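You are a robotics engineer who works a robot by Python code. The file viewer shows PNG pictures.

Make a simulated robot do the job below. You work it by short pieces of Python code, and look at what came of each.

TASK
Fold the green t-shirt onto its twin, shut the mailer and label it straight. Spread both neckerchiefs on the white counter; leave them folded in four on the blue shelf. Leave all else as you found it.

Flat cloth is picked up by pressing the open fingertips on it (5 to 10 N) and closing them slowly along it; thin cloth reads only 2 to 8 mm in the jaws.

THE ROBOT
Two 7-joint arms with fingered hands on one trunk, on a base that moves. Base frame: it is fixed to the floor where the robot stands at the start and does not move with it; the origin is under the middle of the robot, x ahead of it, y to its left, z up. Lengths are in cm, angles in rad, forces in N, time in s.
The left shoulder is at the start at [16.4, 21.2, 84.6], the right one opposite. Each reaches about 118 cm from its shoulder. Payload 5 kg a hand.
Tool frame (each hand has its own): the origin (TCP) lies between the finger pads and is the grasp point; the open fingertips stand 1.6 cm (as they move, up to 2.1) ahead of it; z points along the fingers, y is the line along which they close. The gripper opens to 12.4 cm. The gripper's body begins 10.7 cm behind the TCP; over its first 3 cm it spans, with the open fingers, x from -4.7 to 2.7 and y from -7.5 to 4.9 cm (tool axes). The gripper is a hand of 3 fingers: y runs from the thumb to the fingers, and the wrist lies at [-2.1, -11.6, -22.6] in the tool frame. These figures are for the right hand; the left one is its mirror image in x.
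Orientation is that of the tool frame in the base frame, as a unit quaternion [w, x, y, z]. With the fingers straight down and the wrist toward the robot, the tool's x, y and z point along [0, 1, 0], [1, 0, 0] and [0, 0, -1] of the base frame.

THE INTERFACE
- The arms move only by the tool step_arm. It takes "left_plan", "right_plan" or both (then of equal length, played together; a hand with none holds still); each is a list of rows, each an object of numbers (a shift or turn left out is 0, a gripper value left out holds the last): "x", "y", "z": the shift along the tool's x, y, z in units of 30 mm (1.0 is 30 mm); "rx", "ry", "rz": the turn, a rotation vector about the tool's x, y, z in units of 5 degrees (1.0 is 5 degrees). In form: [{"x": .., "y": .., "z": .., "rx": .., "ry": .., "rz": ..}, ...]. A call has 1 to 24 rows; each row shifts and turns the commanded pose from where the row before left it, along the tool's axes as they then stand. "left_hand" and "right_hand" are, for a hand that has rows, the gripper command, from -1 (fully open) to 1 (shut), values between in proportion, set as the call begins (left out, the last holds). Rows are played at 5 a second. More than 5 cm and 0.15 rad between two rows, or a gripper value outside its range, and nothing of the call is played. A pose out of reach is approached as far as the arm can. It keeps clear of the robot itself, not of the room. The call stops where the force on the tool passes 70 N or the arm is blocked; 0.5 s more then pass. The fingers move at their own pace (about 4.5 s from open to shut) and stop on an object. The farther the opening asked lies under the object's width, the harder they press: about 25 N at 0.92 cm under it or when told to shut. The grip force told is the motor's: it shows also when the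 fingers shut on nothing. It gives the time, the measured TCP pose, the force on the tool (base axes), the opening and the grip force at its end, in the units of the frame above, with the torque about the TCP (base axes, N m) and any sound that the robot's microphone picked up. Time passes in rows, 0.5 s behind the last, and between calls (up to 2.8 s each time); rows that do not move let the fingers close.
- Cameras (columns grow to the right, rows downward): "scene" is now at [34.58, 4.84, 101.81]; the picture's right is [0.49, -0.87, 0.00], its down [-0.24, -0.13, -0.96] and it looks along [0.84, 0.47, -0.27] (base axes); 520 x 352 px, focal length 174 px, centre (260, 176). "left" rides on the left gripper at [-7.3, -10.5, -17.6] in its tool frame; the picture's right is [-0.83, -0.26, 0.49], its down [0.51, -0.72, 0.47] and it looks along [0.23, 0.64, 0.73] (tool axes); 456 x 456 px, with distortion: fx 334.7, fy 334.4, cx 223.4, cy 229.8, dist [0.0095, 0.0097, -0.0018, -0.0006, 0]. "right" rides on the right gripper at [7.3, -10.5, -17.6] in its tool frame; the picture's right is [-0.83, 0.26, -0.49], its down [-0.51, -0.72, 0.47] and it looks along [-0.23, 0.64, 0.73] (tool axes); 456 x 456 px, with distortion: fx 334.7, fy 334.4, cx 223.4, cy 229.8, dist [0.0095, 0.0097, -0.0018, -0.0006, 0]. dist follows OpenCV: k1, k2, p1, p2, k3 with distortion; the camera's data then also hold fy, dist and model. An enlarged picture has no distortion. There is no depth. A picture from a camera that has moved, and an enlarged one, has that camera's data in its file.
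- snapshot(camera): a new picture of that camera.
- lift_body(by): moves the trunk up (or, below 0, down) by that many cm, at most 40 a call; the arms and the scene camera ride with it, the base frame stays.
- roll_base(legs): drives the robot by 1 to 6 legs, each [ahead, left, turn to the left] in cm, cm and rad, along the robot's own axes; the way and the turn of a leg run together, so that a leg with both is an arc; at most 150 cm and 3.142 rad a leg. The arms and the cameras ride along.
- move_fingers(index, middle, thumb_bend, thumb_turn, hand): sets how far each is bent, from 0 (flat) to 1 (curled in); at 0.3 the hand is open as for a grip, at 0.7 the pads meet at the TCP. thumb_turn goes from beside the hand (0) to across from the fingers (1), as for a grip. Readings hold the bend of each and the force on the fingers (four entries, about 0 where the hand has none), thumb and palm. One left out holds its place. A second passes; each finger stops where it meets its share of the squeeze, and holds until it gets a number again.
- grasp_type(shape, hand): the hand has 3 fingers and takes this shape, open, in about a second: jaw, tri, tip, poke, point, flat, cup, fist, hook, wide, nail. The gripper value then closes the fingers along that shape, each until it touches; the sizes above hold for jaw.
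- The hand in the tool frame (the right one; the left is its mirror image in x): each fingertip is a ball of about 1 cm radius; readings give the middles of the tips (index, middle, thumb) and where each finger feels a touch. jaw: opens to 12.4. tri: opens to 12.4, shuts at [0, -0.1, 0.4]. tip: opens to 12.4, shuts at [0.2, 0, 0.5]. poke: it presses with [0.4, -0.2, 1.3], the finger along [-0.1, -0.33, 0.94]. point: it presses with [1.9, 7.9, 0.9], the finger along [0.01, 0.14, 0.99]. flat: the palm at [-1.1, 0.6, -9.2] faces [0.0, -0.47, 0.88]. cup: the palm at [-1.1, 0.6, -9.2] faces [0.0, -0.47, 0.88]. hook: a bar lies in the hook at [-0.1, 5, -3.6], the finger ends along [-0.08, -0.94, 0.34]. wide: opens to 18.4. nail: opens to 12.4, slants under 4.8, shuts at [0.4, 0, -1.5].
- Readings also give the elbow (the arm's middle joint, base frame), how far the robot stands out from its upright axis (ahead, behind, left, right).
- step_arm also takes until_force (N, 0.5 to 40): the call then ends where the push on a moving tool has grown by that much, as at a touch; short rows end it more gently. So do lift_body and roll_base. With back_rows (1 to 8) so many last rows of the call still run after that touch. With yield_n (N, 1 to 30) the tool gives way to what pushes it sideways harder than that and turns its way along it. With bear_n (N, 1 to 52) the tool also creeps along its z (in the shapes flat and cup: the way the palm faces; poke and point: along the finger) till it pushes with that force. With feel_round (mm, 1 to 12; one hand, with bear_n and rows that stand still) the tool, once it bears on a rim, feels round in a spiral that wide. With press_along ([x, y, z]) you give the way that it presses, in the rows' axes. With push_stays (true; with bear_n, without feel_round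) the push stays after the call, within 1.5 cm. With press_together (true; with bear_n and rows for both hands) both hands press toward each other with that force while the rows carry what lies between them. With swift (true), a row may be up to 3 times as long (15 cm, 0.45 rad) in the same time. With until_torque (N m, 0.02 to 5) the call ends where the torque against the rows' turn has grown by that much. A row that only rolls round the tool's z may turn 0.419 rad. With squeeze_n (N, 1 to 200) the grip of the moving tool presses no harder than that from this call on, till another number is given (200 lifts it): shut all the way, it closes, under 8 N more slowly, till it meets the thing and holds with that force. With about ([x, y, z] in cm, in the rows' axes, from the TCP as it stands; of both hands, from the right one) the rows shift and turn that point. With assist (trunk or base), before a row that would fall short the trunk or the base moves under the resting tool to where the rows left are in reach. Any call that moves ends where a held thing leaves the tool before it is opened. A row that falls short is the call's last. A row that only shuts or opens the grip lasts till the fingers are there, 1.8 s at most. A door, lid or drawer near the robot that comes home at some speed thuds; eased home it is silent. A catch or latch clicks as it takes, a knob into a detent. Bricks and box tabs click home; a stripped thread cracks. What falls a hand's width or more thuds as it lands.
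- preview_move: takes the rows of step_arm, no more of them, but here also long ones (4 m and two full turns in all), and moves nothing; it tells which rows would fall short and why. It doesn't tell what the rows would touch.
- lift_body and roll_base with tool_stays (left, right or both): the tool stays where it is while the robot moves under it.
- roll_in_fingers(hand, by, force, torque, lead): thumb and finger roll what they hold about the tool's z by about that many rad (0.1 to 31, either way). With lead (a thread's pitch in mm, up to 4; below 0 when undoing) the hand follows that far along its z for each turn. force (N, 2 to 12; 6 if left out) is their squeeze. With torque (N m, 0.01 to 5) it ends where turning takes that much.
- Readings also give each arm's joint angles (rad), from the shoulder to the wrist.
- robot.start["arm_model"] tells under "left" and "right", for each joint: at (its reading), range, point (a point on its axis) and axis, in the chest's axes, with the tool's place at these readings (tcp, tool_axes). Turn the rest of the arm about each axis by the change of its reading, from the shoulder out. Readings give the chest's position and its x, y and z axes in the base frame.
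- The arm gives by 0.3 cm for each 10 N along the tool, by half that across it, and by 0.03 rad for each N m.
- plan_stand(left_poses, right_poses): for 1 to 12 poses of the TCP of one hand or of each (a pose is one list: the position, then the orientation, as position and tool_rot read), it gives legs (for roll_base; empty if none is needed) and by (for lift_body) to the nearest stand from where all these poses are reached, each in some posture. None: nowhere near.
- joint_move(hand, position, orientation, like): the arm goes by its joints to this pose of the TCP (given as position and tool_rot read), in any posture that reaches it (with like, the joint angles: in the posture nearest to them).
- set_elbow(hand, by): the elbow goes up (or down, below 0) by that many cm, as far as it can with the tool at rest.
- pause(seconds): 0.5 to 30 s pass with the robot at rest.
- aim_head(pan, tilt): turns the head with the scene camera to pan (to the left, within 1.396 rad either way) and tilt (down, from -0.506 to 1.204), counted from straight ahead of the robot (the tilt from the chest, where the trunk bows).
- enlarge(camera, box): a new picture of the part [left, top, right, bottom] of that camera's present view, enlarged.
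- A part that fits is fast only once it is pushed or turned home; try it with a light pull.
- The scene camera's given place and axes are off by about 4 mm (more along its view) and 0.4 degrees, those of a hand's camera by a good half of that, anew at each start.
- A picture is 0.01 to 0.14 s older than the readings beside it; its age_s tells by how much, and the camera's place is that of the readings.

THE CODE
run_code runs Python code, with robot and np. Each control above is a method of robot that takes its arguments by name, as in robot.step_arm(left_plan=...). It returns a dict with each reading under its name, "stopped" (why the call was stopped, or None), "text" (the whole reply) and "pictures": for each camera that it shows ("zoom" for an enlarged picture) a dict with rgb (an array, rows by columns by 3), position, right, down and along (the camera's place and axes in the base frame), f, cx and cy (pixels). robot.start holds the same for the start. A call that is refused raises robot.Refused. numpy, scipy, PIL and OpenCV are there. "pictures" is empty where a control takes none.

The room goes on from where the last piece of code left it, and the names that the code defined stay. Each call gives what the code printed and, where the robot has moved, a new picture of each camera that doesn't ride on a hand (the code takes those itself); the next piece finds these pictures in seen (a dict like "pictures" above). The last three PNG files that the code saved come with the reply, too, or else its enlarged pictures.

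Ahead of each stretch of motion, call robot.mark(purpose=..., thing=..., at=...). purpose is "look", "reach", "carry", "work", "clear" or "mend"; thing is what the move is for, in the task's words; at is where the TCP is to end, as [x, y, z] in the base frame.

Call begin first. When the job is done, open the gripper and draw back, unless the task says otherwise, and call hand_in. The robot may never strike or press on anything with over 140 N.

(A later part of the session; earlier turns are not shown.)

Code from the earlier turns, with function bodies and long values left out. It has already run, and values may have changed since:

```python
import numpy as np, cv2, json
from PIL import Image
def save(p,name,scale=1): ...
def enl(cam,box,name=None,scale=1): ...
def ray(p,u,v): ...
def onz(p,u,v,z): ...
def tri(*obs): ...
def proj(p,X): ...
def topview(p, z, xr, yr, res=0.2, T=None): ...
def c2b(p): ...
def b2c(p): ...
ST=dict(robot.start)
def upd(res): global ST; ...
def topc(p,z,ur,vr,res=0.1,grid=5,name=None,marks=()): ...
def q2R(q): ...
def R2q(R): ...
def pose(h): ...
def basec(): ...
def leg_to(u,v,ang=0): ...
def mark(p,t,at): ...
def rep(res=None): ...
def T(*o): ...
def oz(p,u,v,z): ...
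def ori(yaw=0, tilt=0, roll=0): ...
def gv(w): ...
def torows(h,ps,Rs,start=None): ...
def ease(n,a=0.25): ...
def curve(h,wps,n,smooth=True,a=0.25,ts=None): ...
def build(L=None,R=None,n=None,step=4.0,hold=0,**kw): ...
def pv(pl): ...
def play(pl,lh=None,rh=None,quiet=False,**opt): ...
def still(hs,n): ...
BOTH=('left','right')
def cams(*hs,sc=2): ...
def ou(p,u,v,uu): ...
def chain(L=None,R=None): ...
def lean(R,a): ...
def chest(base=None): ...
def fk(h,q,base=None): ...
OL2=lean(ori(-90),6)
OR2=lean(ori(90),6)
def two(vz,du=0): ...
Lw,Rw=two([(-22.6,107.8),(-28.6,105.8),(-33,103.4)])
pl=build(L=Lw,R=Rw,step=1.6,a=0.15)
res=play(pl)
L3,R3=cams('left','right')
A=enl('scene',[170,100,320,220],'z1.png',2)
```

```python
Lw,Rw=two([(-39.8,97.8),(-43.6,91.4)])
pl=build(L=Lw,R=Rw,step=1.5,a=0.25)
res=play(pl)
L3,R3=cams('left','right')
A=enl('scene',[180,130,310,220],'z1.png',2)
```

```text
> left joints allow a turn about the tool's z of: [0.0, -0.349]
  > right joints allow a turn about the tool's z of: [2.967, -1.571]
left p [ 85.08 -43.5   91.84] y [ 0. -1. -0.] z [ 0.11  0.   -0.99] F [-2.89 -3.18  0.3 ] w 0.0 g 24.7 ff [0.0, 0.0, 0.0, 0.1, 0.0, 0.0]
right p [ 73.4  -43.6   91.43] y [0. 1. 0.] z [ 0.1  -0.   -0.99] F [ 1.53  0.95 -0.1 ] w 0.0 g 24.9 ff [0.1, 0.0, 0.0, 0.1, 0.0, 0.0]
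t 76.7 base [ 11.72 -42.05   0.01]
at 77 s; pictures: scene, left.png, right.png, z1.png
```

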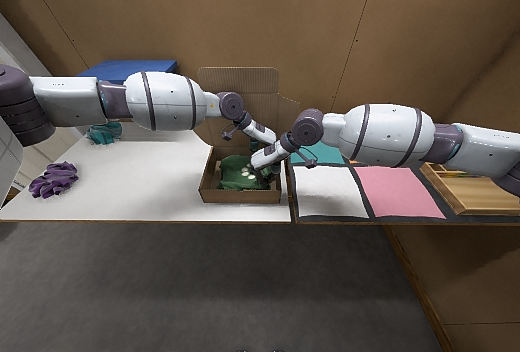

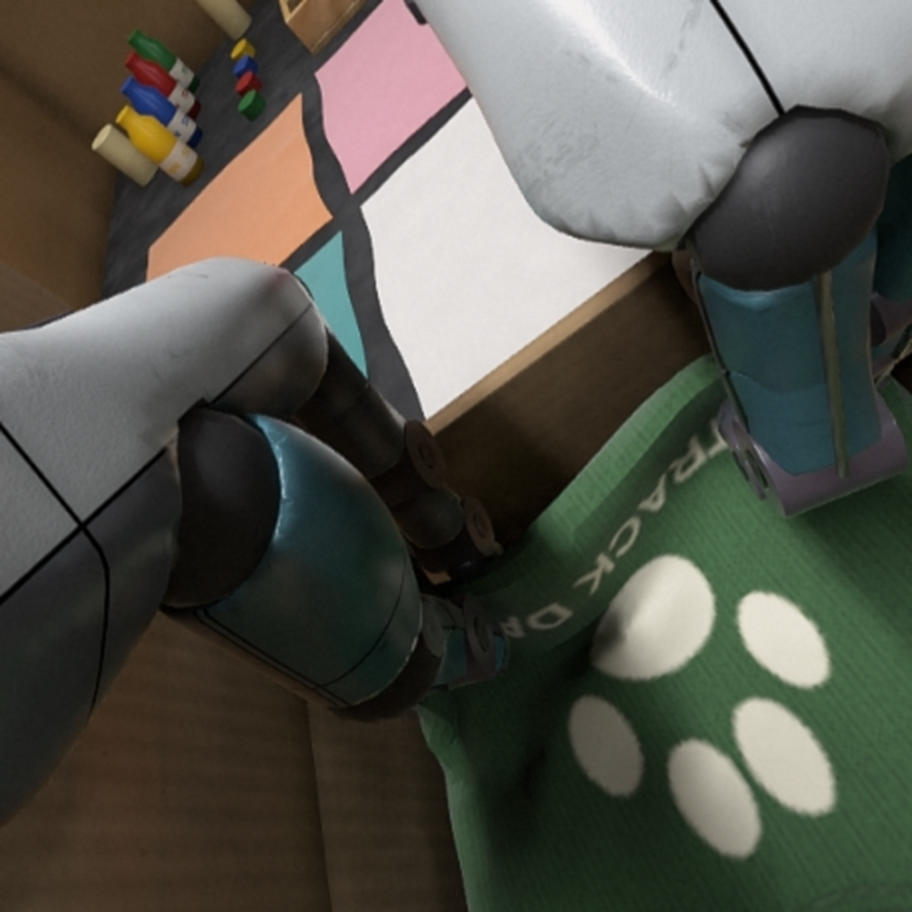

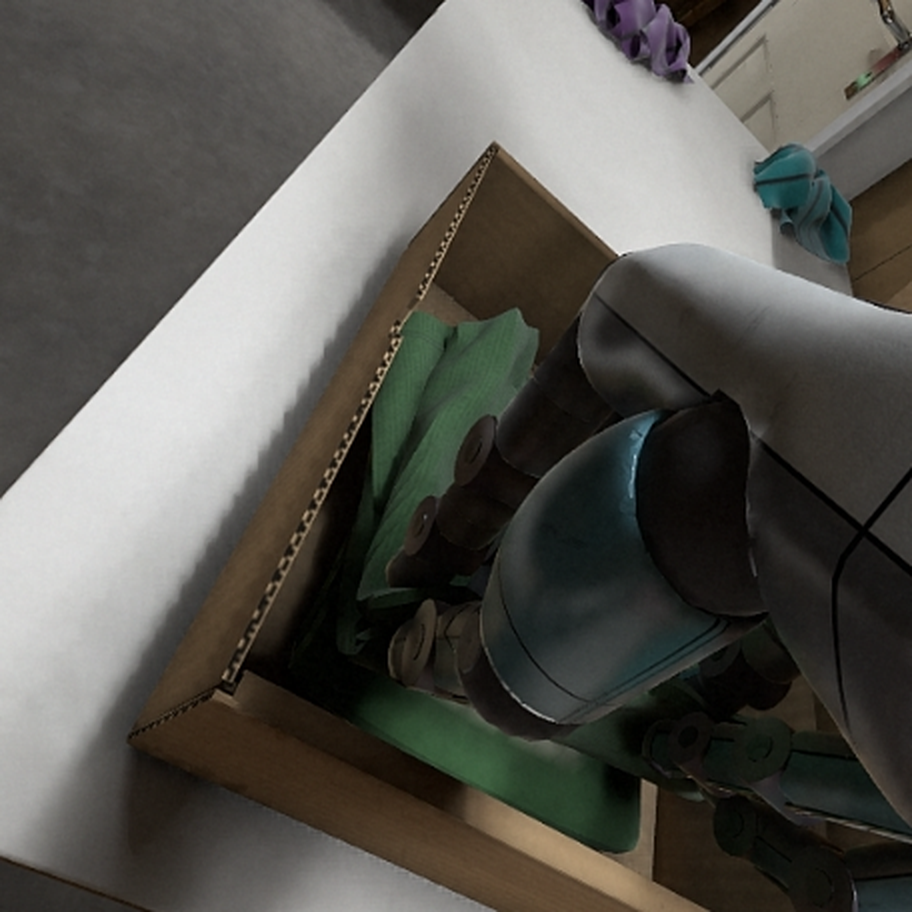

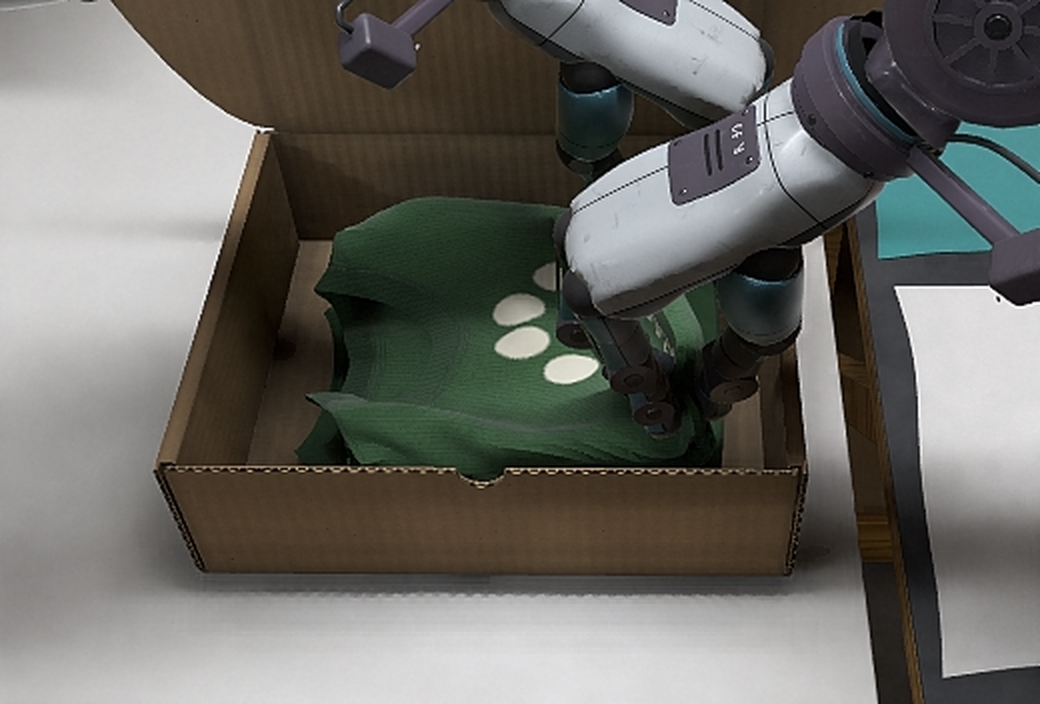

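```python
z=enl('right',[110,130,330,350]); 
def bright(p,name,g=0.55,sc=2):
    im=(255*(p['rgb']/255.)**g).astype(np.uint8); I=Image.fromarray(im); I.resize((int(I.width*sc),int(I.height*sc)),Image.LANCZOS).save(name)
bright(z,'z2.png')
print('collar near',T((A,306/2,396/2),(R3,519/2,308/2)))
print('hem',T((A,295/2,457/2),(R3,455/2,325/2)))
for z_ in (87,88,89,90): print(z_,oz(R3,410/2,313/2,z_),oz(R3,372/2,420/2,z_),oz(R3,340/2,630/2,z_), oz(A,420/2,197/2,z_))
print(oz(R3,495/2,146/2,92.2),oz(R3,232/2,680/2,92.2))
```

```text
collar near (array([ 73.55, -26.2 ,  90.39]), [0.55, 0.55])
hem (array([ 72.33, -25.36,  86.77]), [0.88, 0.88])
87 [ 69.06 -28.11  87.  ] [ 69.66 -35.29  87.  ] [ 71.91 -44.21  87.  ] [ 91.98 -29.06  87.  ]
88 [ 68.83 -29.33  88.  ] [ 69.41 -36.17  88.  ] [ 71.55 -44.67  88.  ] [ 90.87 -29.3   88.  ]
89 [ 68.6  -30.55  89.  ] [ 69.16 -37.05  89.  ] [ 71.19 -45.13  89.  ] [ 89.76 -29.54  89.  ]
90 [ 68.38 -31.77  90.  ] [ 68.9  -37.93  90.  ] [ 70.83 -45.59  90.  ] [ 88.65 -29.78  90.  ]
[ 67.95 -19.82  92.2 ] [ 68.03 -48.98  92.2 ]
at 77 s; pictures: z2.png
```

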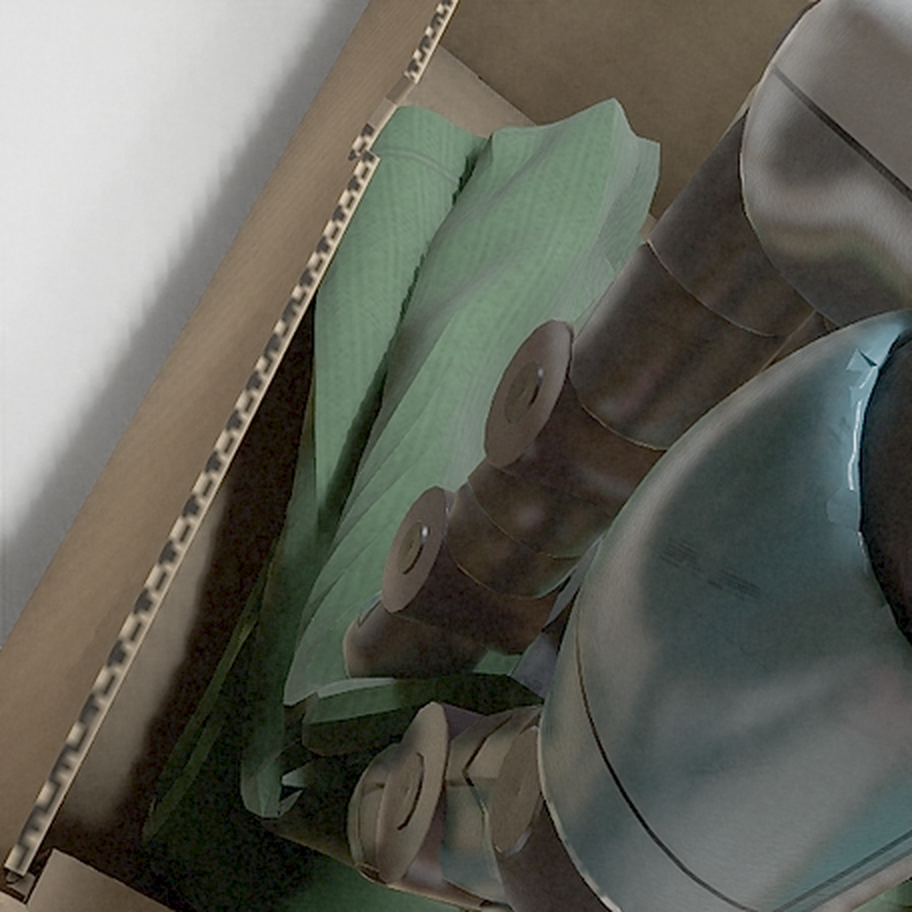

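```python
pl=build(L=[([85.3,-43.7,91.1],OL2)],R=[([73.7,-43.7,90.7],OR2)],n=2,a=0); play(pl,quiet=True)
mark('clear','green t-shirt',[83,-35,104])
res=play(still(BOTH,1),lh=gv(2.2),rh=gv(2.2))
pl=build(L=[([84.8,-43.3,96],OL2),([82,-26,108],OL2)],R=[([73.2,-43.5,96],OR2),([74,-52,108],OR2)],step=3,ts=[0.3,1])
r=pv(pl)
if 'every row is in reach' in r['text']:
    res=play(pl)
    L3,R3=cams('left','right')
    A=enl('scene',[180,130,310,220],'z1.png',2)
```

```text
> left joints allow a turn about the tool's z of: [0.0, -0.349]
  > right joints allow a turn about the tool's z of: [2.967, -1.571]
left p [ 85.31 -43.66  91.06] y [ 0. -1. -0.] z [ 0.1   0.   -0.99] F [-1.13 -2.45  0.3 ] w 2.44 g 0.1 ff [0.1, 0.4, 0.0, 0.0, 0.0, 0.0]
right p [ 73.67 -43.71  90.7 ] y [-0.  1. -0.] z [ 0.1  -0.   -0.99] F [-0.02  0.45  0.4 ] w 2.24 g 0.1 ff [0.0, 0.0, 0.0, 0.1, 0.0, 0.1]
t 79.2 base [ 11.72 -42.05   0.01]
preview 16 rows: every row is in reach
left fingertips at the last pose, as now bent (base frame): [[85.6, 8.3, 107.5], [87.8, 9.3, 107.7], [84.6, 12.6, 107.7]]
right fingertips at the last pose, as now bent (base frame): [[87.4, -15.0, 107.5], [89.5, -13.8, 107.8], [89.6, -17.9, 107.8]]
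  > left joints allow a turn about the tool's z of: [1.571, -0.524]
  > right joints allow a turn about the tool's z of: [3.142, -2.793]
left p [ 82.07 -26.05 107.97] y [-0.01 -1.    0.  ] z [ 0.1  -0.   -0.99] F [-1.38 -3.    0.  ] w 2.25 g 0.0 ff [0.0, 0.1, 0.0, 0.0, 0.0, 0.0]
right p [ 74.01 -51.96 107.97] y [-0.  1.  0.] z [ 0.1   0.   -0.99] F [0.12 0.5  0.4 ] w 2.21 g 0.1 ff [0.0, 0.0, 0.0, 0.0, 0.0, 0.0]
t 83.1 base [ 11.72 -42.05   0.01]
at 83 s; pictures: scene, left.png, right.png, z1.png
```

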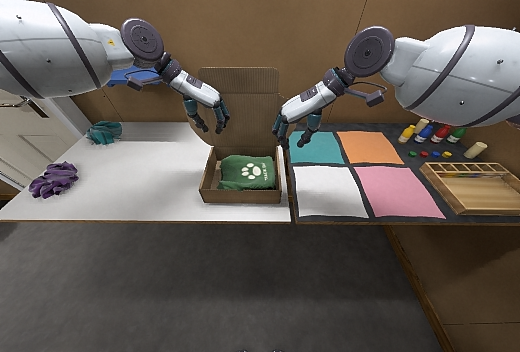

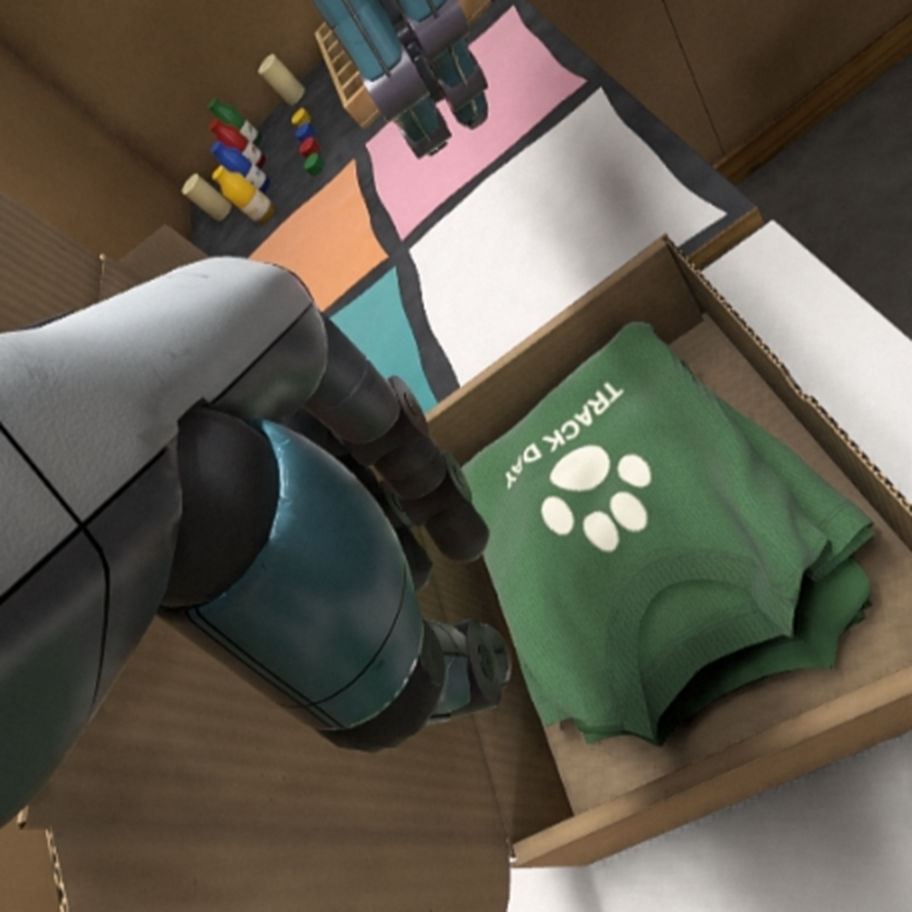

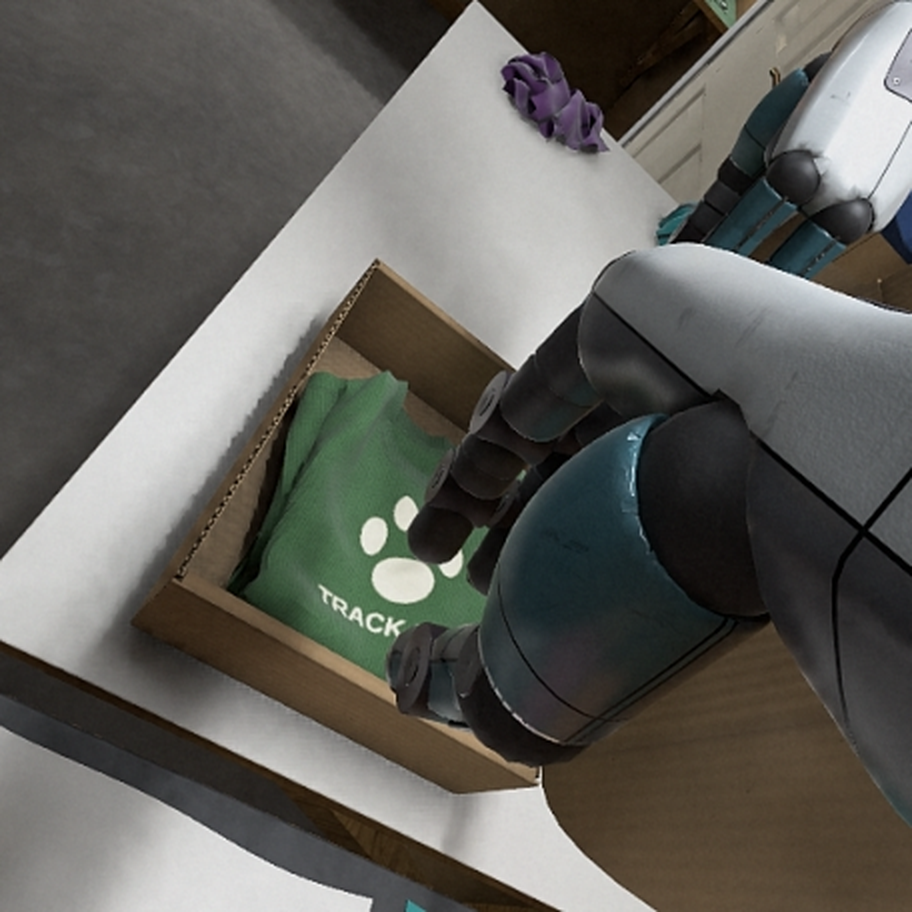

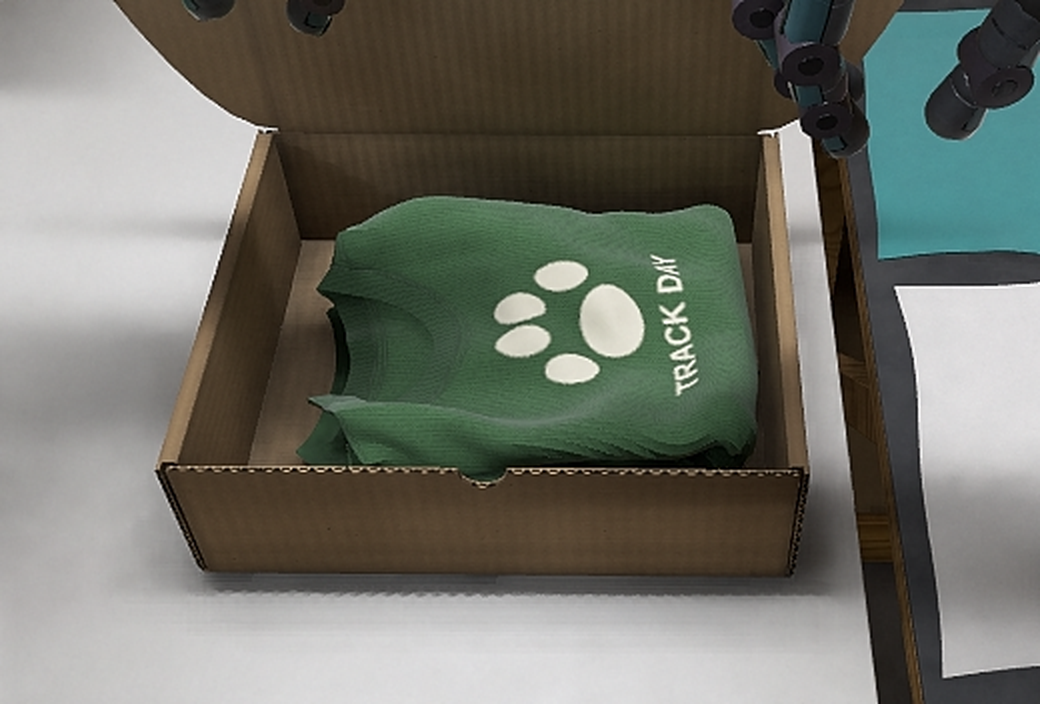

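```python
print('paw',T((A,611/2,320/2),(L3,580/2,468/2),(R3,403/2,580/2)))
print('toeN',T((A,571/2,368/2),(L3,633/2,470/2),(R3,373/2,535/2)))
print('toe2',T((A,522/2,341/2),(L3,630/2,511/2)))
print('toeF',T((A,561/2,276/2),(L3,557/2,515/2)))
print('textN',T((A,695/2,394/2),(L3,608/2,381/2),(R3,318/2,586/2)))
print('colN',T((A,308/2,399/2),(L3,793/2,636/2),(R3,388/2,371/2)))
print('colF',T((A,316/2,290/2),(L3,660/2,740/2)))
print('hemN',T((L3,873/2,530/2),(R3,315/2,372/2)))
print('foldN',T((L3,640/2,323/2),(R3,243/2,597/2)))
print('FR top',T((L3,667/2,236/2),(R3,170/2,581/2),(A,809/2,468/2)))
print('FL top',T((R3,377/2,259/2),(A,155/2,465/2)))
print('BR top',T((R3,540/2,786/2),(A,777/2,135/2)))
print('BL top',T((L3,517/2,866/2),(A,257/2,132/2)))
B=enl('scene',[170,55,320,175],'z2.png',2)
topc(L3,89.5,(64,96),(-53,-17),0.04,grid=2,name='t.png')
```

```text
paw (array([ 80.09, -40.6 ,  89.3 ]), [0.31, 0.26, 0.31])
toeN (array([ 77.27, -38.61,  88.79]), [0.29, 0.19, 0.25])
toe2 (array([ 78.41, -35.88,  89.66]), [0.03, 0.03])
toeF (array([ 82.21, -37.76,  90.51]), [0.06, 0.06])
textN (array([ 75.15, -44.57,  89.83]), [0.26, 0.3, 0.06])
colN (array([ 74.19, -25.81,  89.4 ]), [0.56, 0.57, 1.04])
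colF (array([ 83.24, -24.54,  88.2 ]), [0.13, 0.13])
hemN (array([ 68.78, -28.92,  87.51]), [0.0, 0.0])
foldN (array([ 71.57, -47.4 ,  89.82]), [0.02, 0.02])
FR top (array([ 67.64, -49.32,  92.99]), [0.34, 0.47, 0.53])
FL top (array([ 67.85, -21.19,  93.26]), [0.18, 0.18])
BR top (array([ 92.21, -49.29,  91.55]), [0.1, 0.1])
BL top (array([ 90.69, -21.16,  92.89]), [0.04, 0.04])
at 83 s; pictures: z2.png, t.png
```

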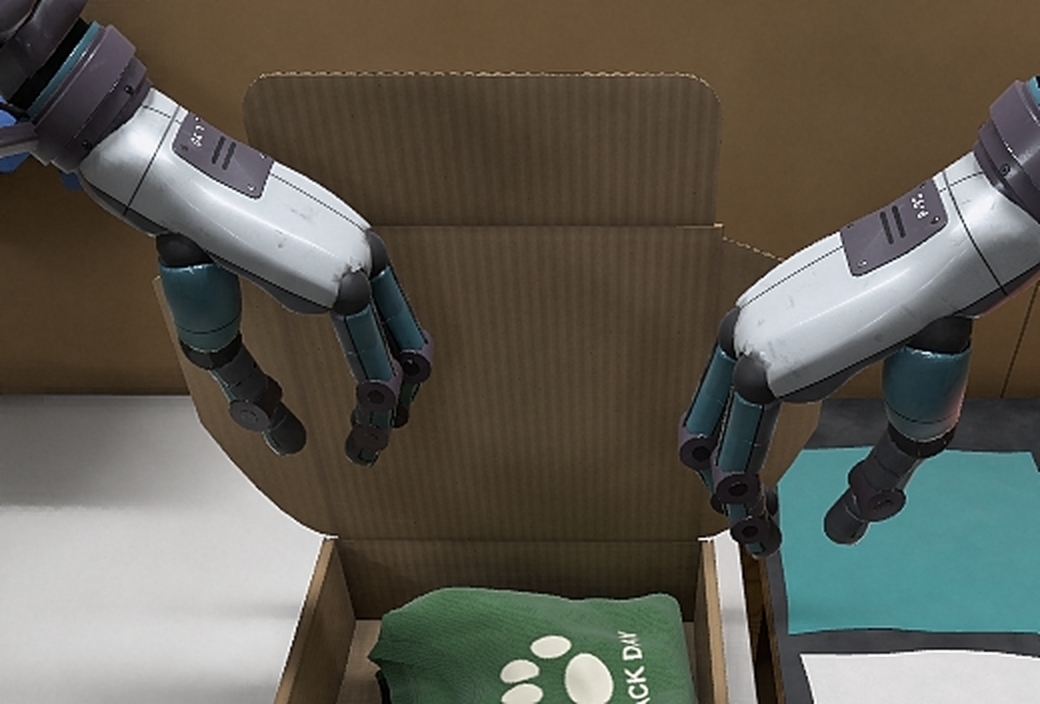

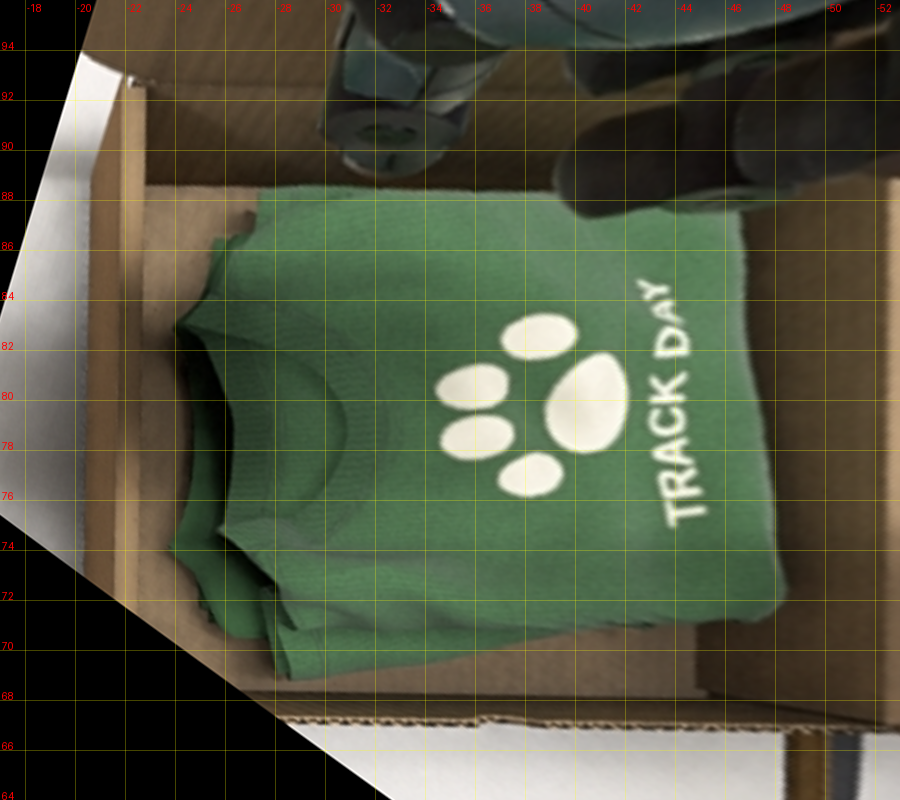

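```python
UC=91.7; VC={'left':-21.9,'right':-47.7}
def ear(h,th,d=4.7,z=109.3,lam=20,back=0):
    sg=1 if h=='left' else -1; t=np.radians(th); la=np.radians(lam)
    e=np.array([-np.sin(t),sg*np.cos(t),0]); n=np.array([np.cos(t),sg*np.sin(t),0])
    zz=-np.cos(la)*np.array([0,0,1.])-np.sin(la)*e; y=-n; x=np.cross(y,zz)
    return (np.array([UC,VC[h],z])+d*e-back*zz, np.stack([x,y,zz],1))
W={h:[(np.array([86,VC[h]+(8 if h=='left' else -8),117]),ear(h,55)[1]),ear(h,0,back=8),ear(h,0)]+[ear(h,t) for t in(30,60,90,105,120)]+[ear(h,100),ear(h,100,back=10)] for h in BOTH}
r=chain(L=W['left'],R=W['right'])
print(ST['left_joint angles'],ST['right_joint angles'])
```

```text
left hand would fall short: row 2, 3 (row 2: joint 2, 6 at its end (1 is at the shoulder); short by 0.8 cm and 0.122 rad; another posture of the arm reaches the last pose; with assist the robot looks for a place from which the rows are in reach)
left fingertips at the last pose, as now bent (base frame): [[86.5, 11.6, 118.0], [88.4, 12.9, 118.8], [84.6, 15.6, 118.5]]
right fingertips at the last pose, as now bent (base frame): [[94.2, -5.4, 117.9], [96.5, -4.9, 118.8], [96.0, -9.2, 118.4]]
[-0.827, 2.224, 1.295, 1.773, -0.969, 0.981, 2.199] [2.004, 0.96, -1.426, 2.014, 1.873, -1.086, -0.6]
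at 83 s; pictures: scene
```

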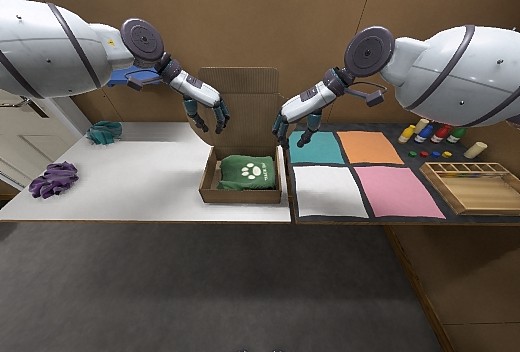

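```python
def ear2(h,th,lead,**k):
    back=k.pop('back',0); p,_=ear(h,th,**k); R=ear(h,th+lead,**k)[1]; return (p-back*R[:,2],R)
W={h:[(np.array([84,VC[h]+(8 if h=='left' else -8),115.5]),ear(h,55)[1]),ear2(h,0,13,back=7),ear2(h,0,13)]+[ear(h,t) for t in(13,30,60,90,105,120)]+[ear(h,100),ear(h,100,back=10)] for h in BOTH}
r=chain(L=W['left'],R=W['right'])
pl=build(L=W['left'][:2],R=W['right'][:2],step=3); r=pv(pl)
print(W['left'][1][0],W['right'][1][0])
```

```text
every row is in reach
left fingertips at the last pose, as now bent (base frame): [[86.5, 11.6, 118.0], [88.4, 12.9, 118.8], [84.6, 15.6, 118.4]]
right fingertips at the last pose, as now bent (base frame): [[94.2, -5.4, 117.9], [96.5, -4.9, 118.8], [96.0, -9.2, 118.4]]
preview 16 rows: every row is in reach
left fingertips at the last pose, as now bent (base frame): [[87.0, 23.6, 115.2], [88.4, 21.9, 116.0], [90.8, 25.7, 115.7]]
right fingertips at the last pose, as now bent (base frame): [[103.7, -12.9, 115.1], [103.4, -10.6, 116.0], [107.7, -11.3, 115.6]]
[ 91.16 -14.87 115.88] [ 91.16 -54.73 115.88]
at 83 s; pictures: scene
```

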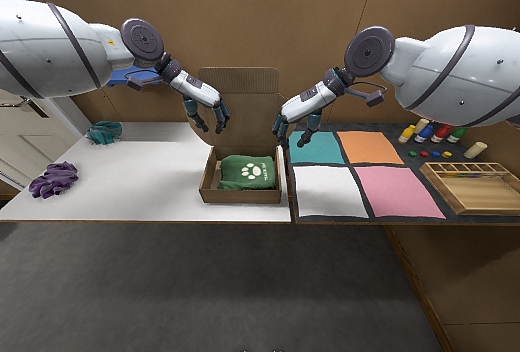

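```python
mark('reach','mailer',W['left'][2][0])
res=play(pl,lh=gv(4),rh=gv(4))
L3,R3=cams('left','right')
A=enl('scene',[150,40,340,170],'z1.png',2)
```

```text
> left joints allow a turn about the tool's z of: [3.84, -2.793]
  > right joints allow a turn about the tool's z of: [5.585, -0.698]
left p [ 91.07 -14.82 115.93] y [-0.97 -0.23  0.  ] z [ 0.08 -0.33 -0.94] F [-2.13 -3.2   0.1 ] w 3.71 g 0.0 ff [0.0, 0.1, 0.0, 0.0, 0.1, 0.0]
right p [ 91.06 -54.77 115.87] y [-0.97  0.23  0.01] z [ 0.07  0.33 -0.94] F [0.24 0.77 0.5 ] w 3.94 g 0.0 ff [0.0, 0.1, 0.0, 0.0, 0.0, 0.1]
t 86.7 base [ 11.72 -42.05   0.01]
at 87 s; pictures: scene, left.png, right.png, z1.png
```

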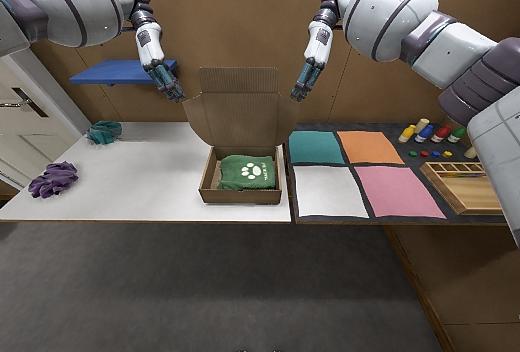

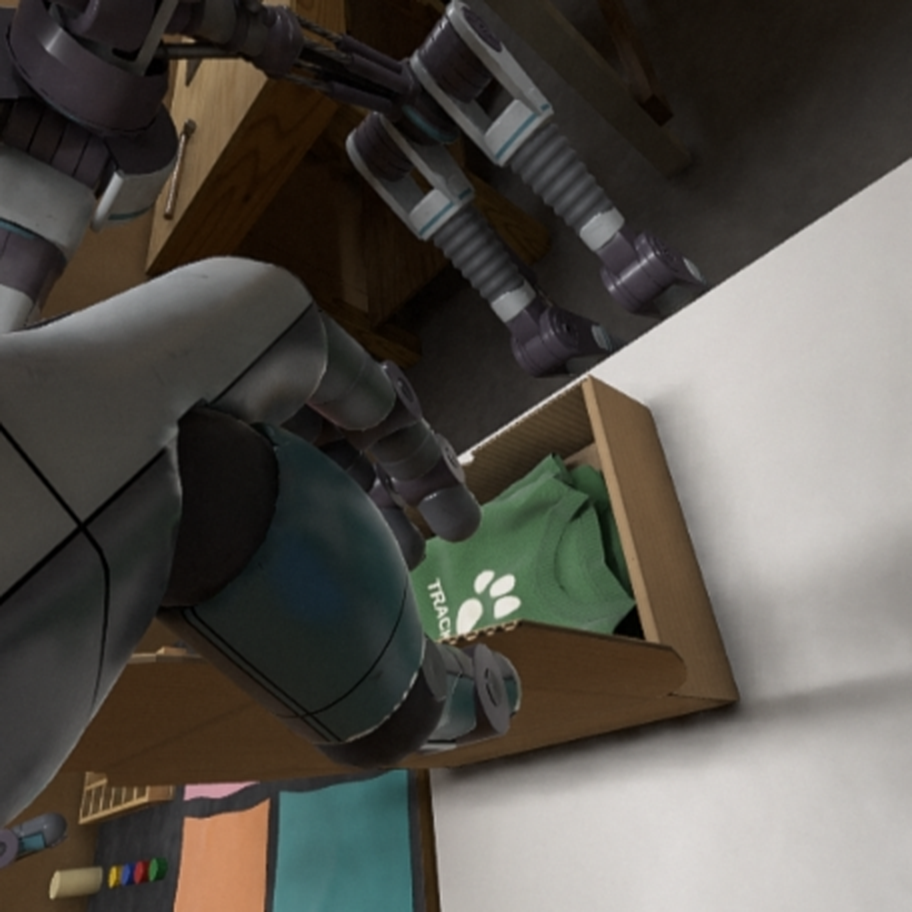

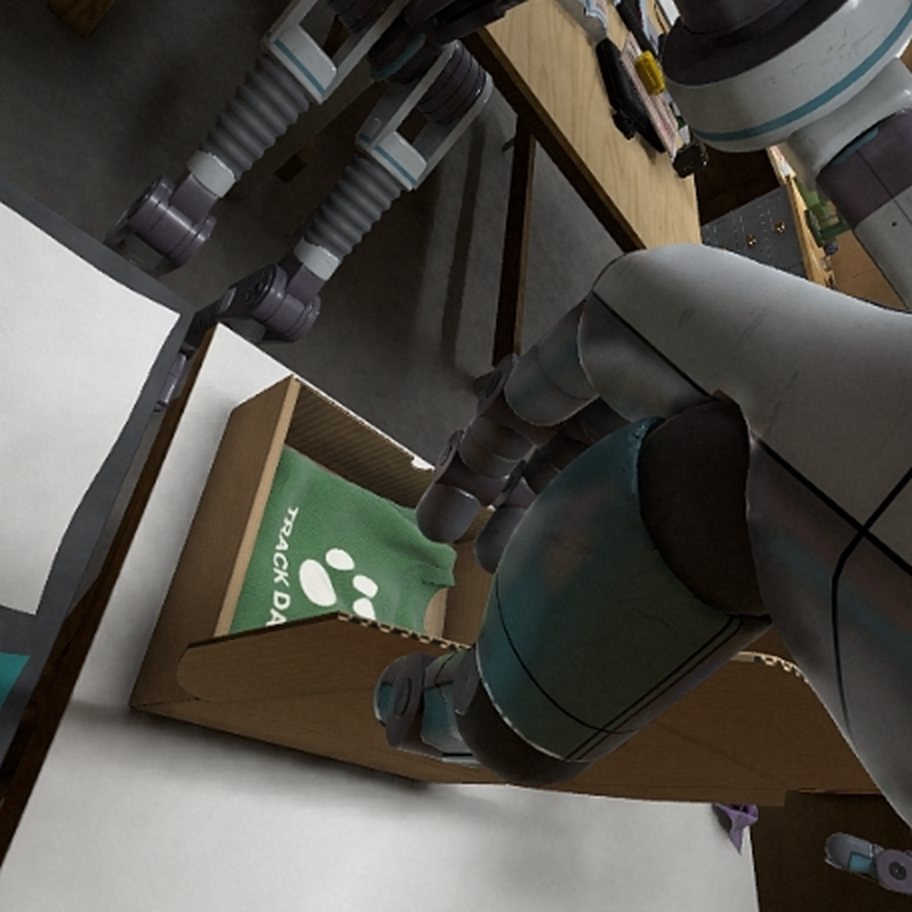

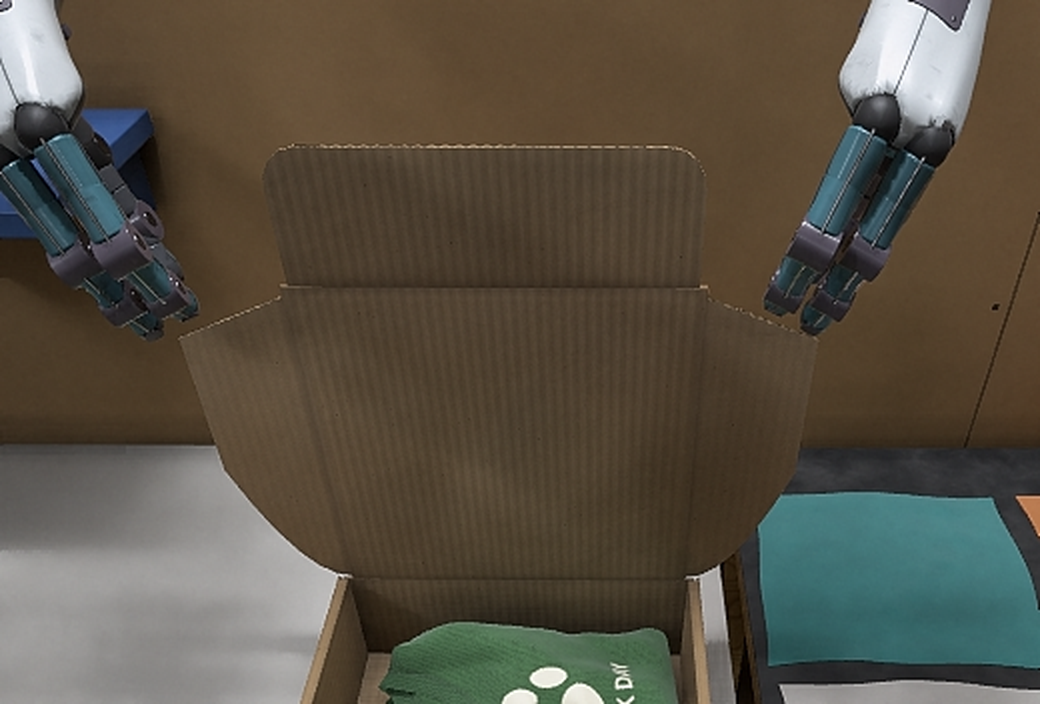

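```python
print('earL',T((A,179/2,338/2),(L3,520/2,621/2)),'earR',T((A,818/2,339/2),(R3,339/2,613/2)))
print('earL knee',T((A,224/2,470/2),(L3,671/2,647/2)),'earR knee',T((A,799/2,470/2),(R3,189/2,645/2)))
print('shoulder',T((A,281/2,287/2),(L3,128/2,653/2)),T((A,707/2,287/2),(R3,735/2,654/2)))
for n,(u,v) in dict(crL=(296,300),crL2=(346,560),crR=(699,300),crR2=(686,560),topL=(285,146),topR=(685,146)).items(): print(n,ou(A,u/2,v/2,91.8))
print('bench behind',oz(R3,470/2,35/2,85),oz(R3,625/2,250/2,85),oz(L3,150/2,275/2,85),oz(L3,280/2,70/2,85))
```

```text
earL (array([ 91.08, -15.24, 111.85]), [0.19, 0.19]) earR (array([ 91.21, -55.43, 111.51]), [0.19, 0.19])
earL knee (array([ 91.13, -15.08, 102.21]), [0.1, 0.1]) earR knee (array([ 91.37, -55.75, 101.95]), [0.16, 0.16])
shoulder (array([ 88.7 , -24.91, 119.19]), [3.32, 3.32]) (array([ 89.35, -46.4 , 118.63]), [3.02, 3.02])
crL [ 91.8  -22.76 113.78]
crL2 [ 91.8  -21.76  93.69]
crR [ 91.8  -47.64 113.8 ]
crR2 [ 91.8  -48.19  93.73]
topL [ 91.8 -24.2 122.2]
topR [ 91.8  -46.21 122.21]
bench behind [-18.7  -32.66  85.  ] [-15.9   18.69  85.  ] [ -78.7  -170.63   85.  ] [-77.55 -85.77  85.  ]
at 87 s; pictures: none, as the robot has not moved
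```

```python
UC=91.25; VC={'left':-22.35,'right':-48.1}
pl=build(L=[ear2('left',0,13)],R=[ear2('right',0,13)],step=1.8)
res=play(pl)
mark('work','mailer',ear('left',120)[0])
pl=build(L=[ear2('left',3,10),ear('left',13)],R=[ear2('right',3,10),ear('right',13)],n=8,a=0,ts=[0.6,1])
res=play(pl,lh=1,rh=1,squeeze_n=12)
L3,R3=cams('left','right')
A=enl('scene',[150,70,340,220],'z1.png',2)
```

```text
> left joints allow a turn about the tool's z of: [3.84, -2.793]
  > right joints allow a turn about the tool's z of: [5.585, -0.873]
left p [ 91.36 -17.67 109.29] y [-0.97 -0.22 -0.  ] z [ 0.08 -0.33 -0.94] F [-1.55 -3.14  0.3 ] w 3.71 g 0.0 ff [0.0, 0.1, 0.0, 0.0, 0.0, 0.0]
right p [ 91.42 -52.76 109.39] y [-0.97  0.23 -0.  ] z [ 0.08  0.33 -0.94] F [0.47 0.78 0.5 ] w 3.94 g 0.1 ff [0.0, 0.0, 0.0, 0.0, 0.0, 0.1]
t 88.2 base [ 11.72 -42.05   0.01]
  > left joints allow a turn about the tool's z of: [3.84, -2.793]
  > right joints allow a turn about the tool's z of: [5.585, -0.873]
left p [ 90.1  -17.73 109.26] y [-0.98 -0.22 -0.  ] z [ 0.08 -0.33 -0.94] F [-1.57 -2.47  0.4 ] w 0.15 g 12.1 ff [6.5, 3.3, 0.0, 0.0, 10.1, 0.0]
right p [ 90.17 -52.74 109.22] y [-0.98  0.22 -0.  ] z [ 0.08  0.34 -0.94] F [0.29 0.64 0.3 ] w 0.41 g 11.6 ff [3.0, 4.1, 0.0, 0.0, 7.1, 0.1]
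t 90.3 base [ 11.71 -42.05   0.01]
at 90 s; pictures: scene, left.png, right.png, z1.png
```

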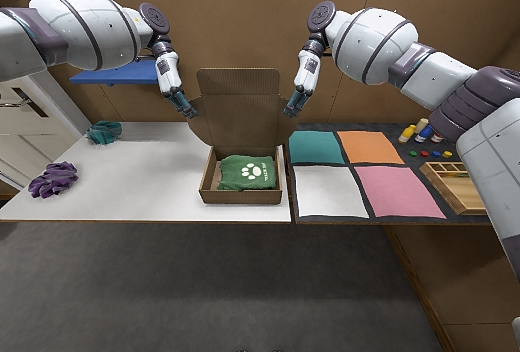

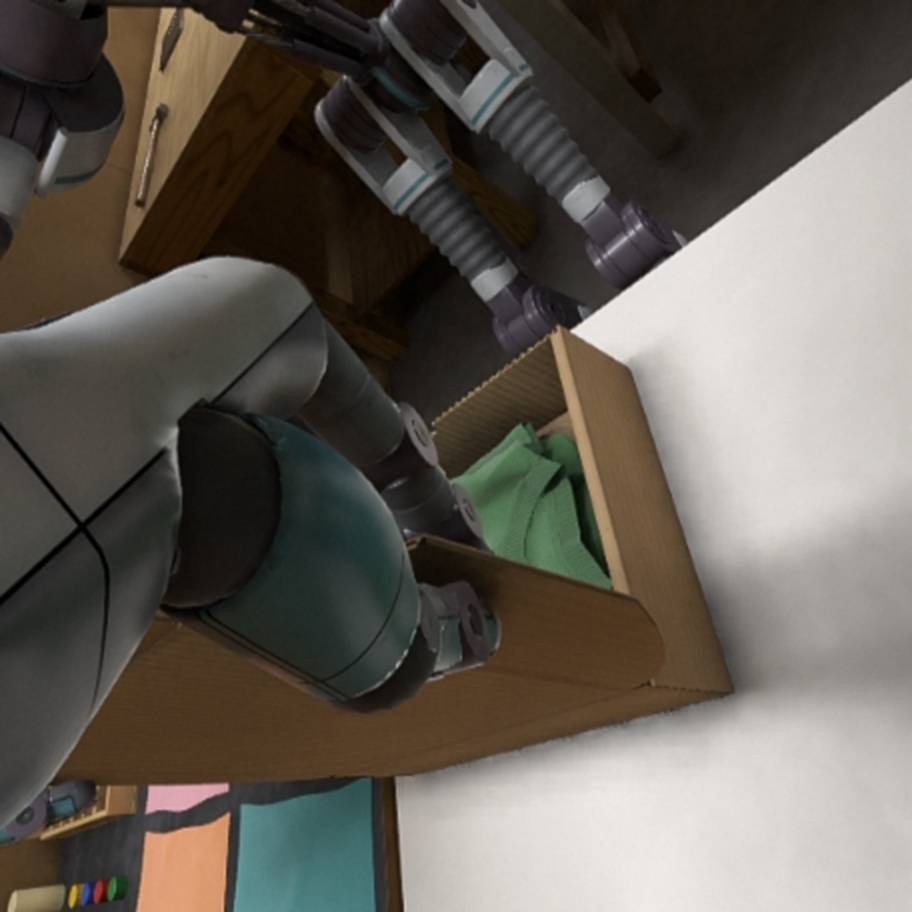

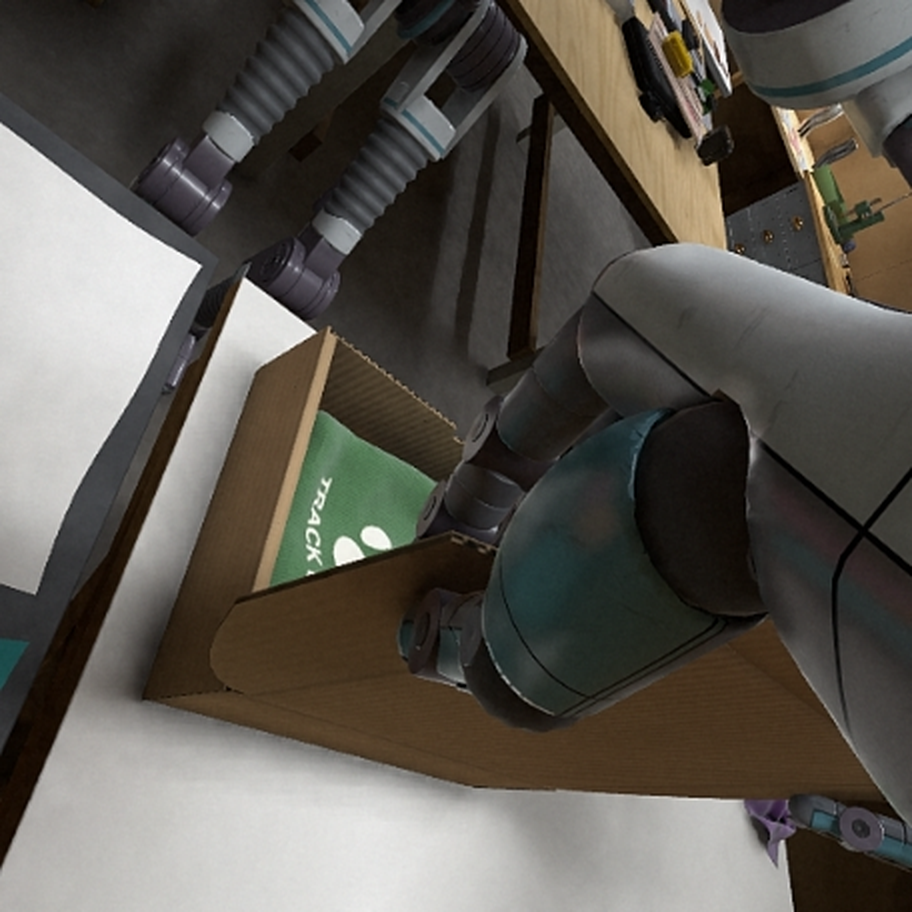

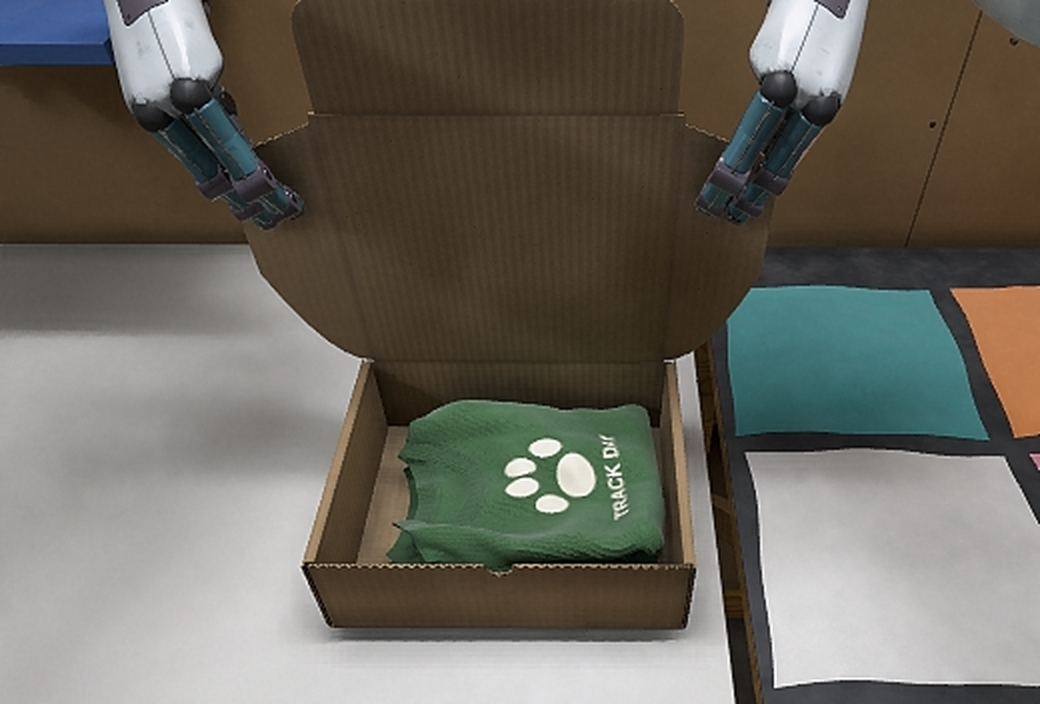

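```python
ths=list(range(25,121,12))+[120]
pl=build(L=[ear('left',t) for t in ths],R=[ear('right',t) for t in ths],n=20,a=0.15)
r=pv(pl)
if 'every row is in reach' in r['text']:
    res=play(pl)
    L3,R3=cams('left','right')
    A=enl('scene',[150,70,340,220],'z1.png',2)
```

```text
preview 20 rows: every row is in reach
left fingertips at the last pose, as now bent (base frame): [[89.8, 13.0, 108.7], [91.4, 14.5, 109.5], [88.8, 14.5, 109.1]]
right fingertips at the last pose, as now bent (base frame): [[97.7, -4.6, 108.6], [100.1, -4.3, 109.3], [98.3, -6.4, 109.0]]
  > left joints allow a turn about the tool's z of: [1.745, 0.0]
  > right joints allow a turn about the tool's z of: [2.618, -3.142]
left p [ 87.23 -24.76 109.21] y [ 0.5  -0.86  0.  ] z [ 0.29  0.17 -0.94] F [-0.49  2.53 -0.4 ] w 0.02 g 12.2 ff [6.8, 0.2, 0.0, 0.0, 10.6, 0.0]
right p [ 87.12 -45.9  109.26] y [ 0.51  0.86 -0.01] z [ 0.29 -0.18 -0.94] F [ 0.12 -5.01  0.5 ] w 0.2 g 12.3 ff [5.0, 1.9, 0.1, 0.0, 10.2, 0.0]
t 94.9 base [ 11.71 -42.06   0.01]
at 95 s; pictures: scene, left.png, right.png, z1.png
```

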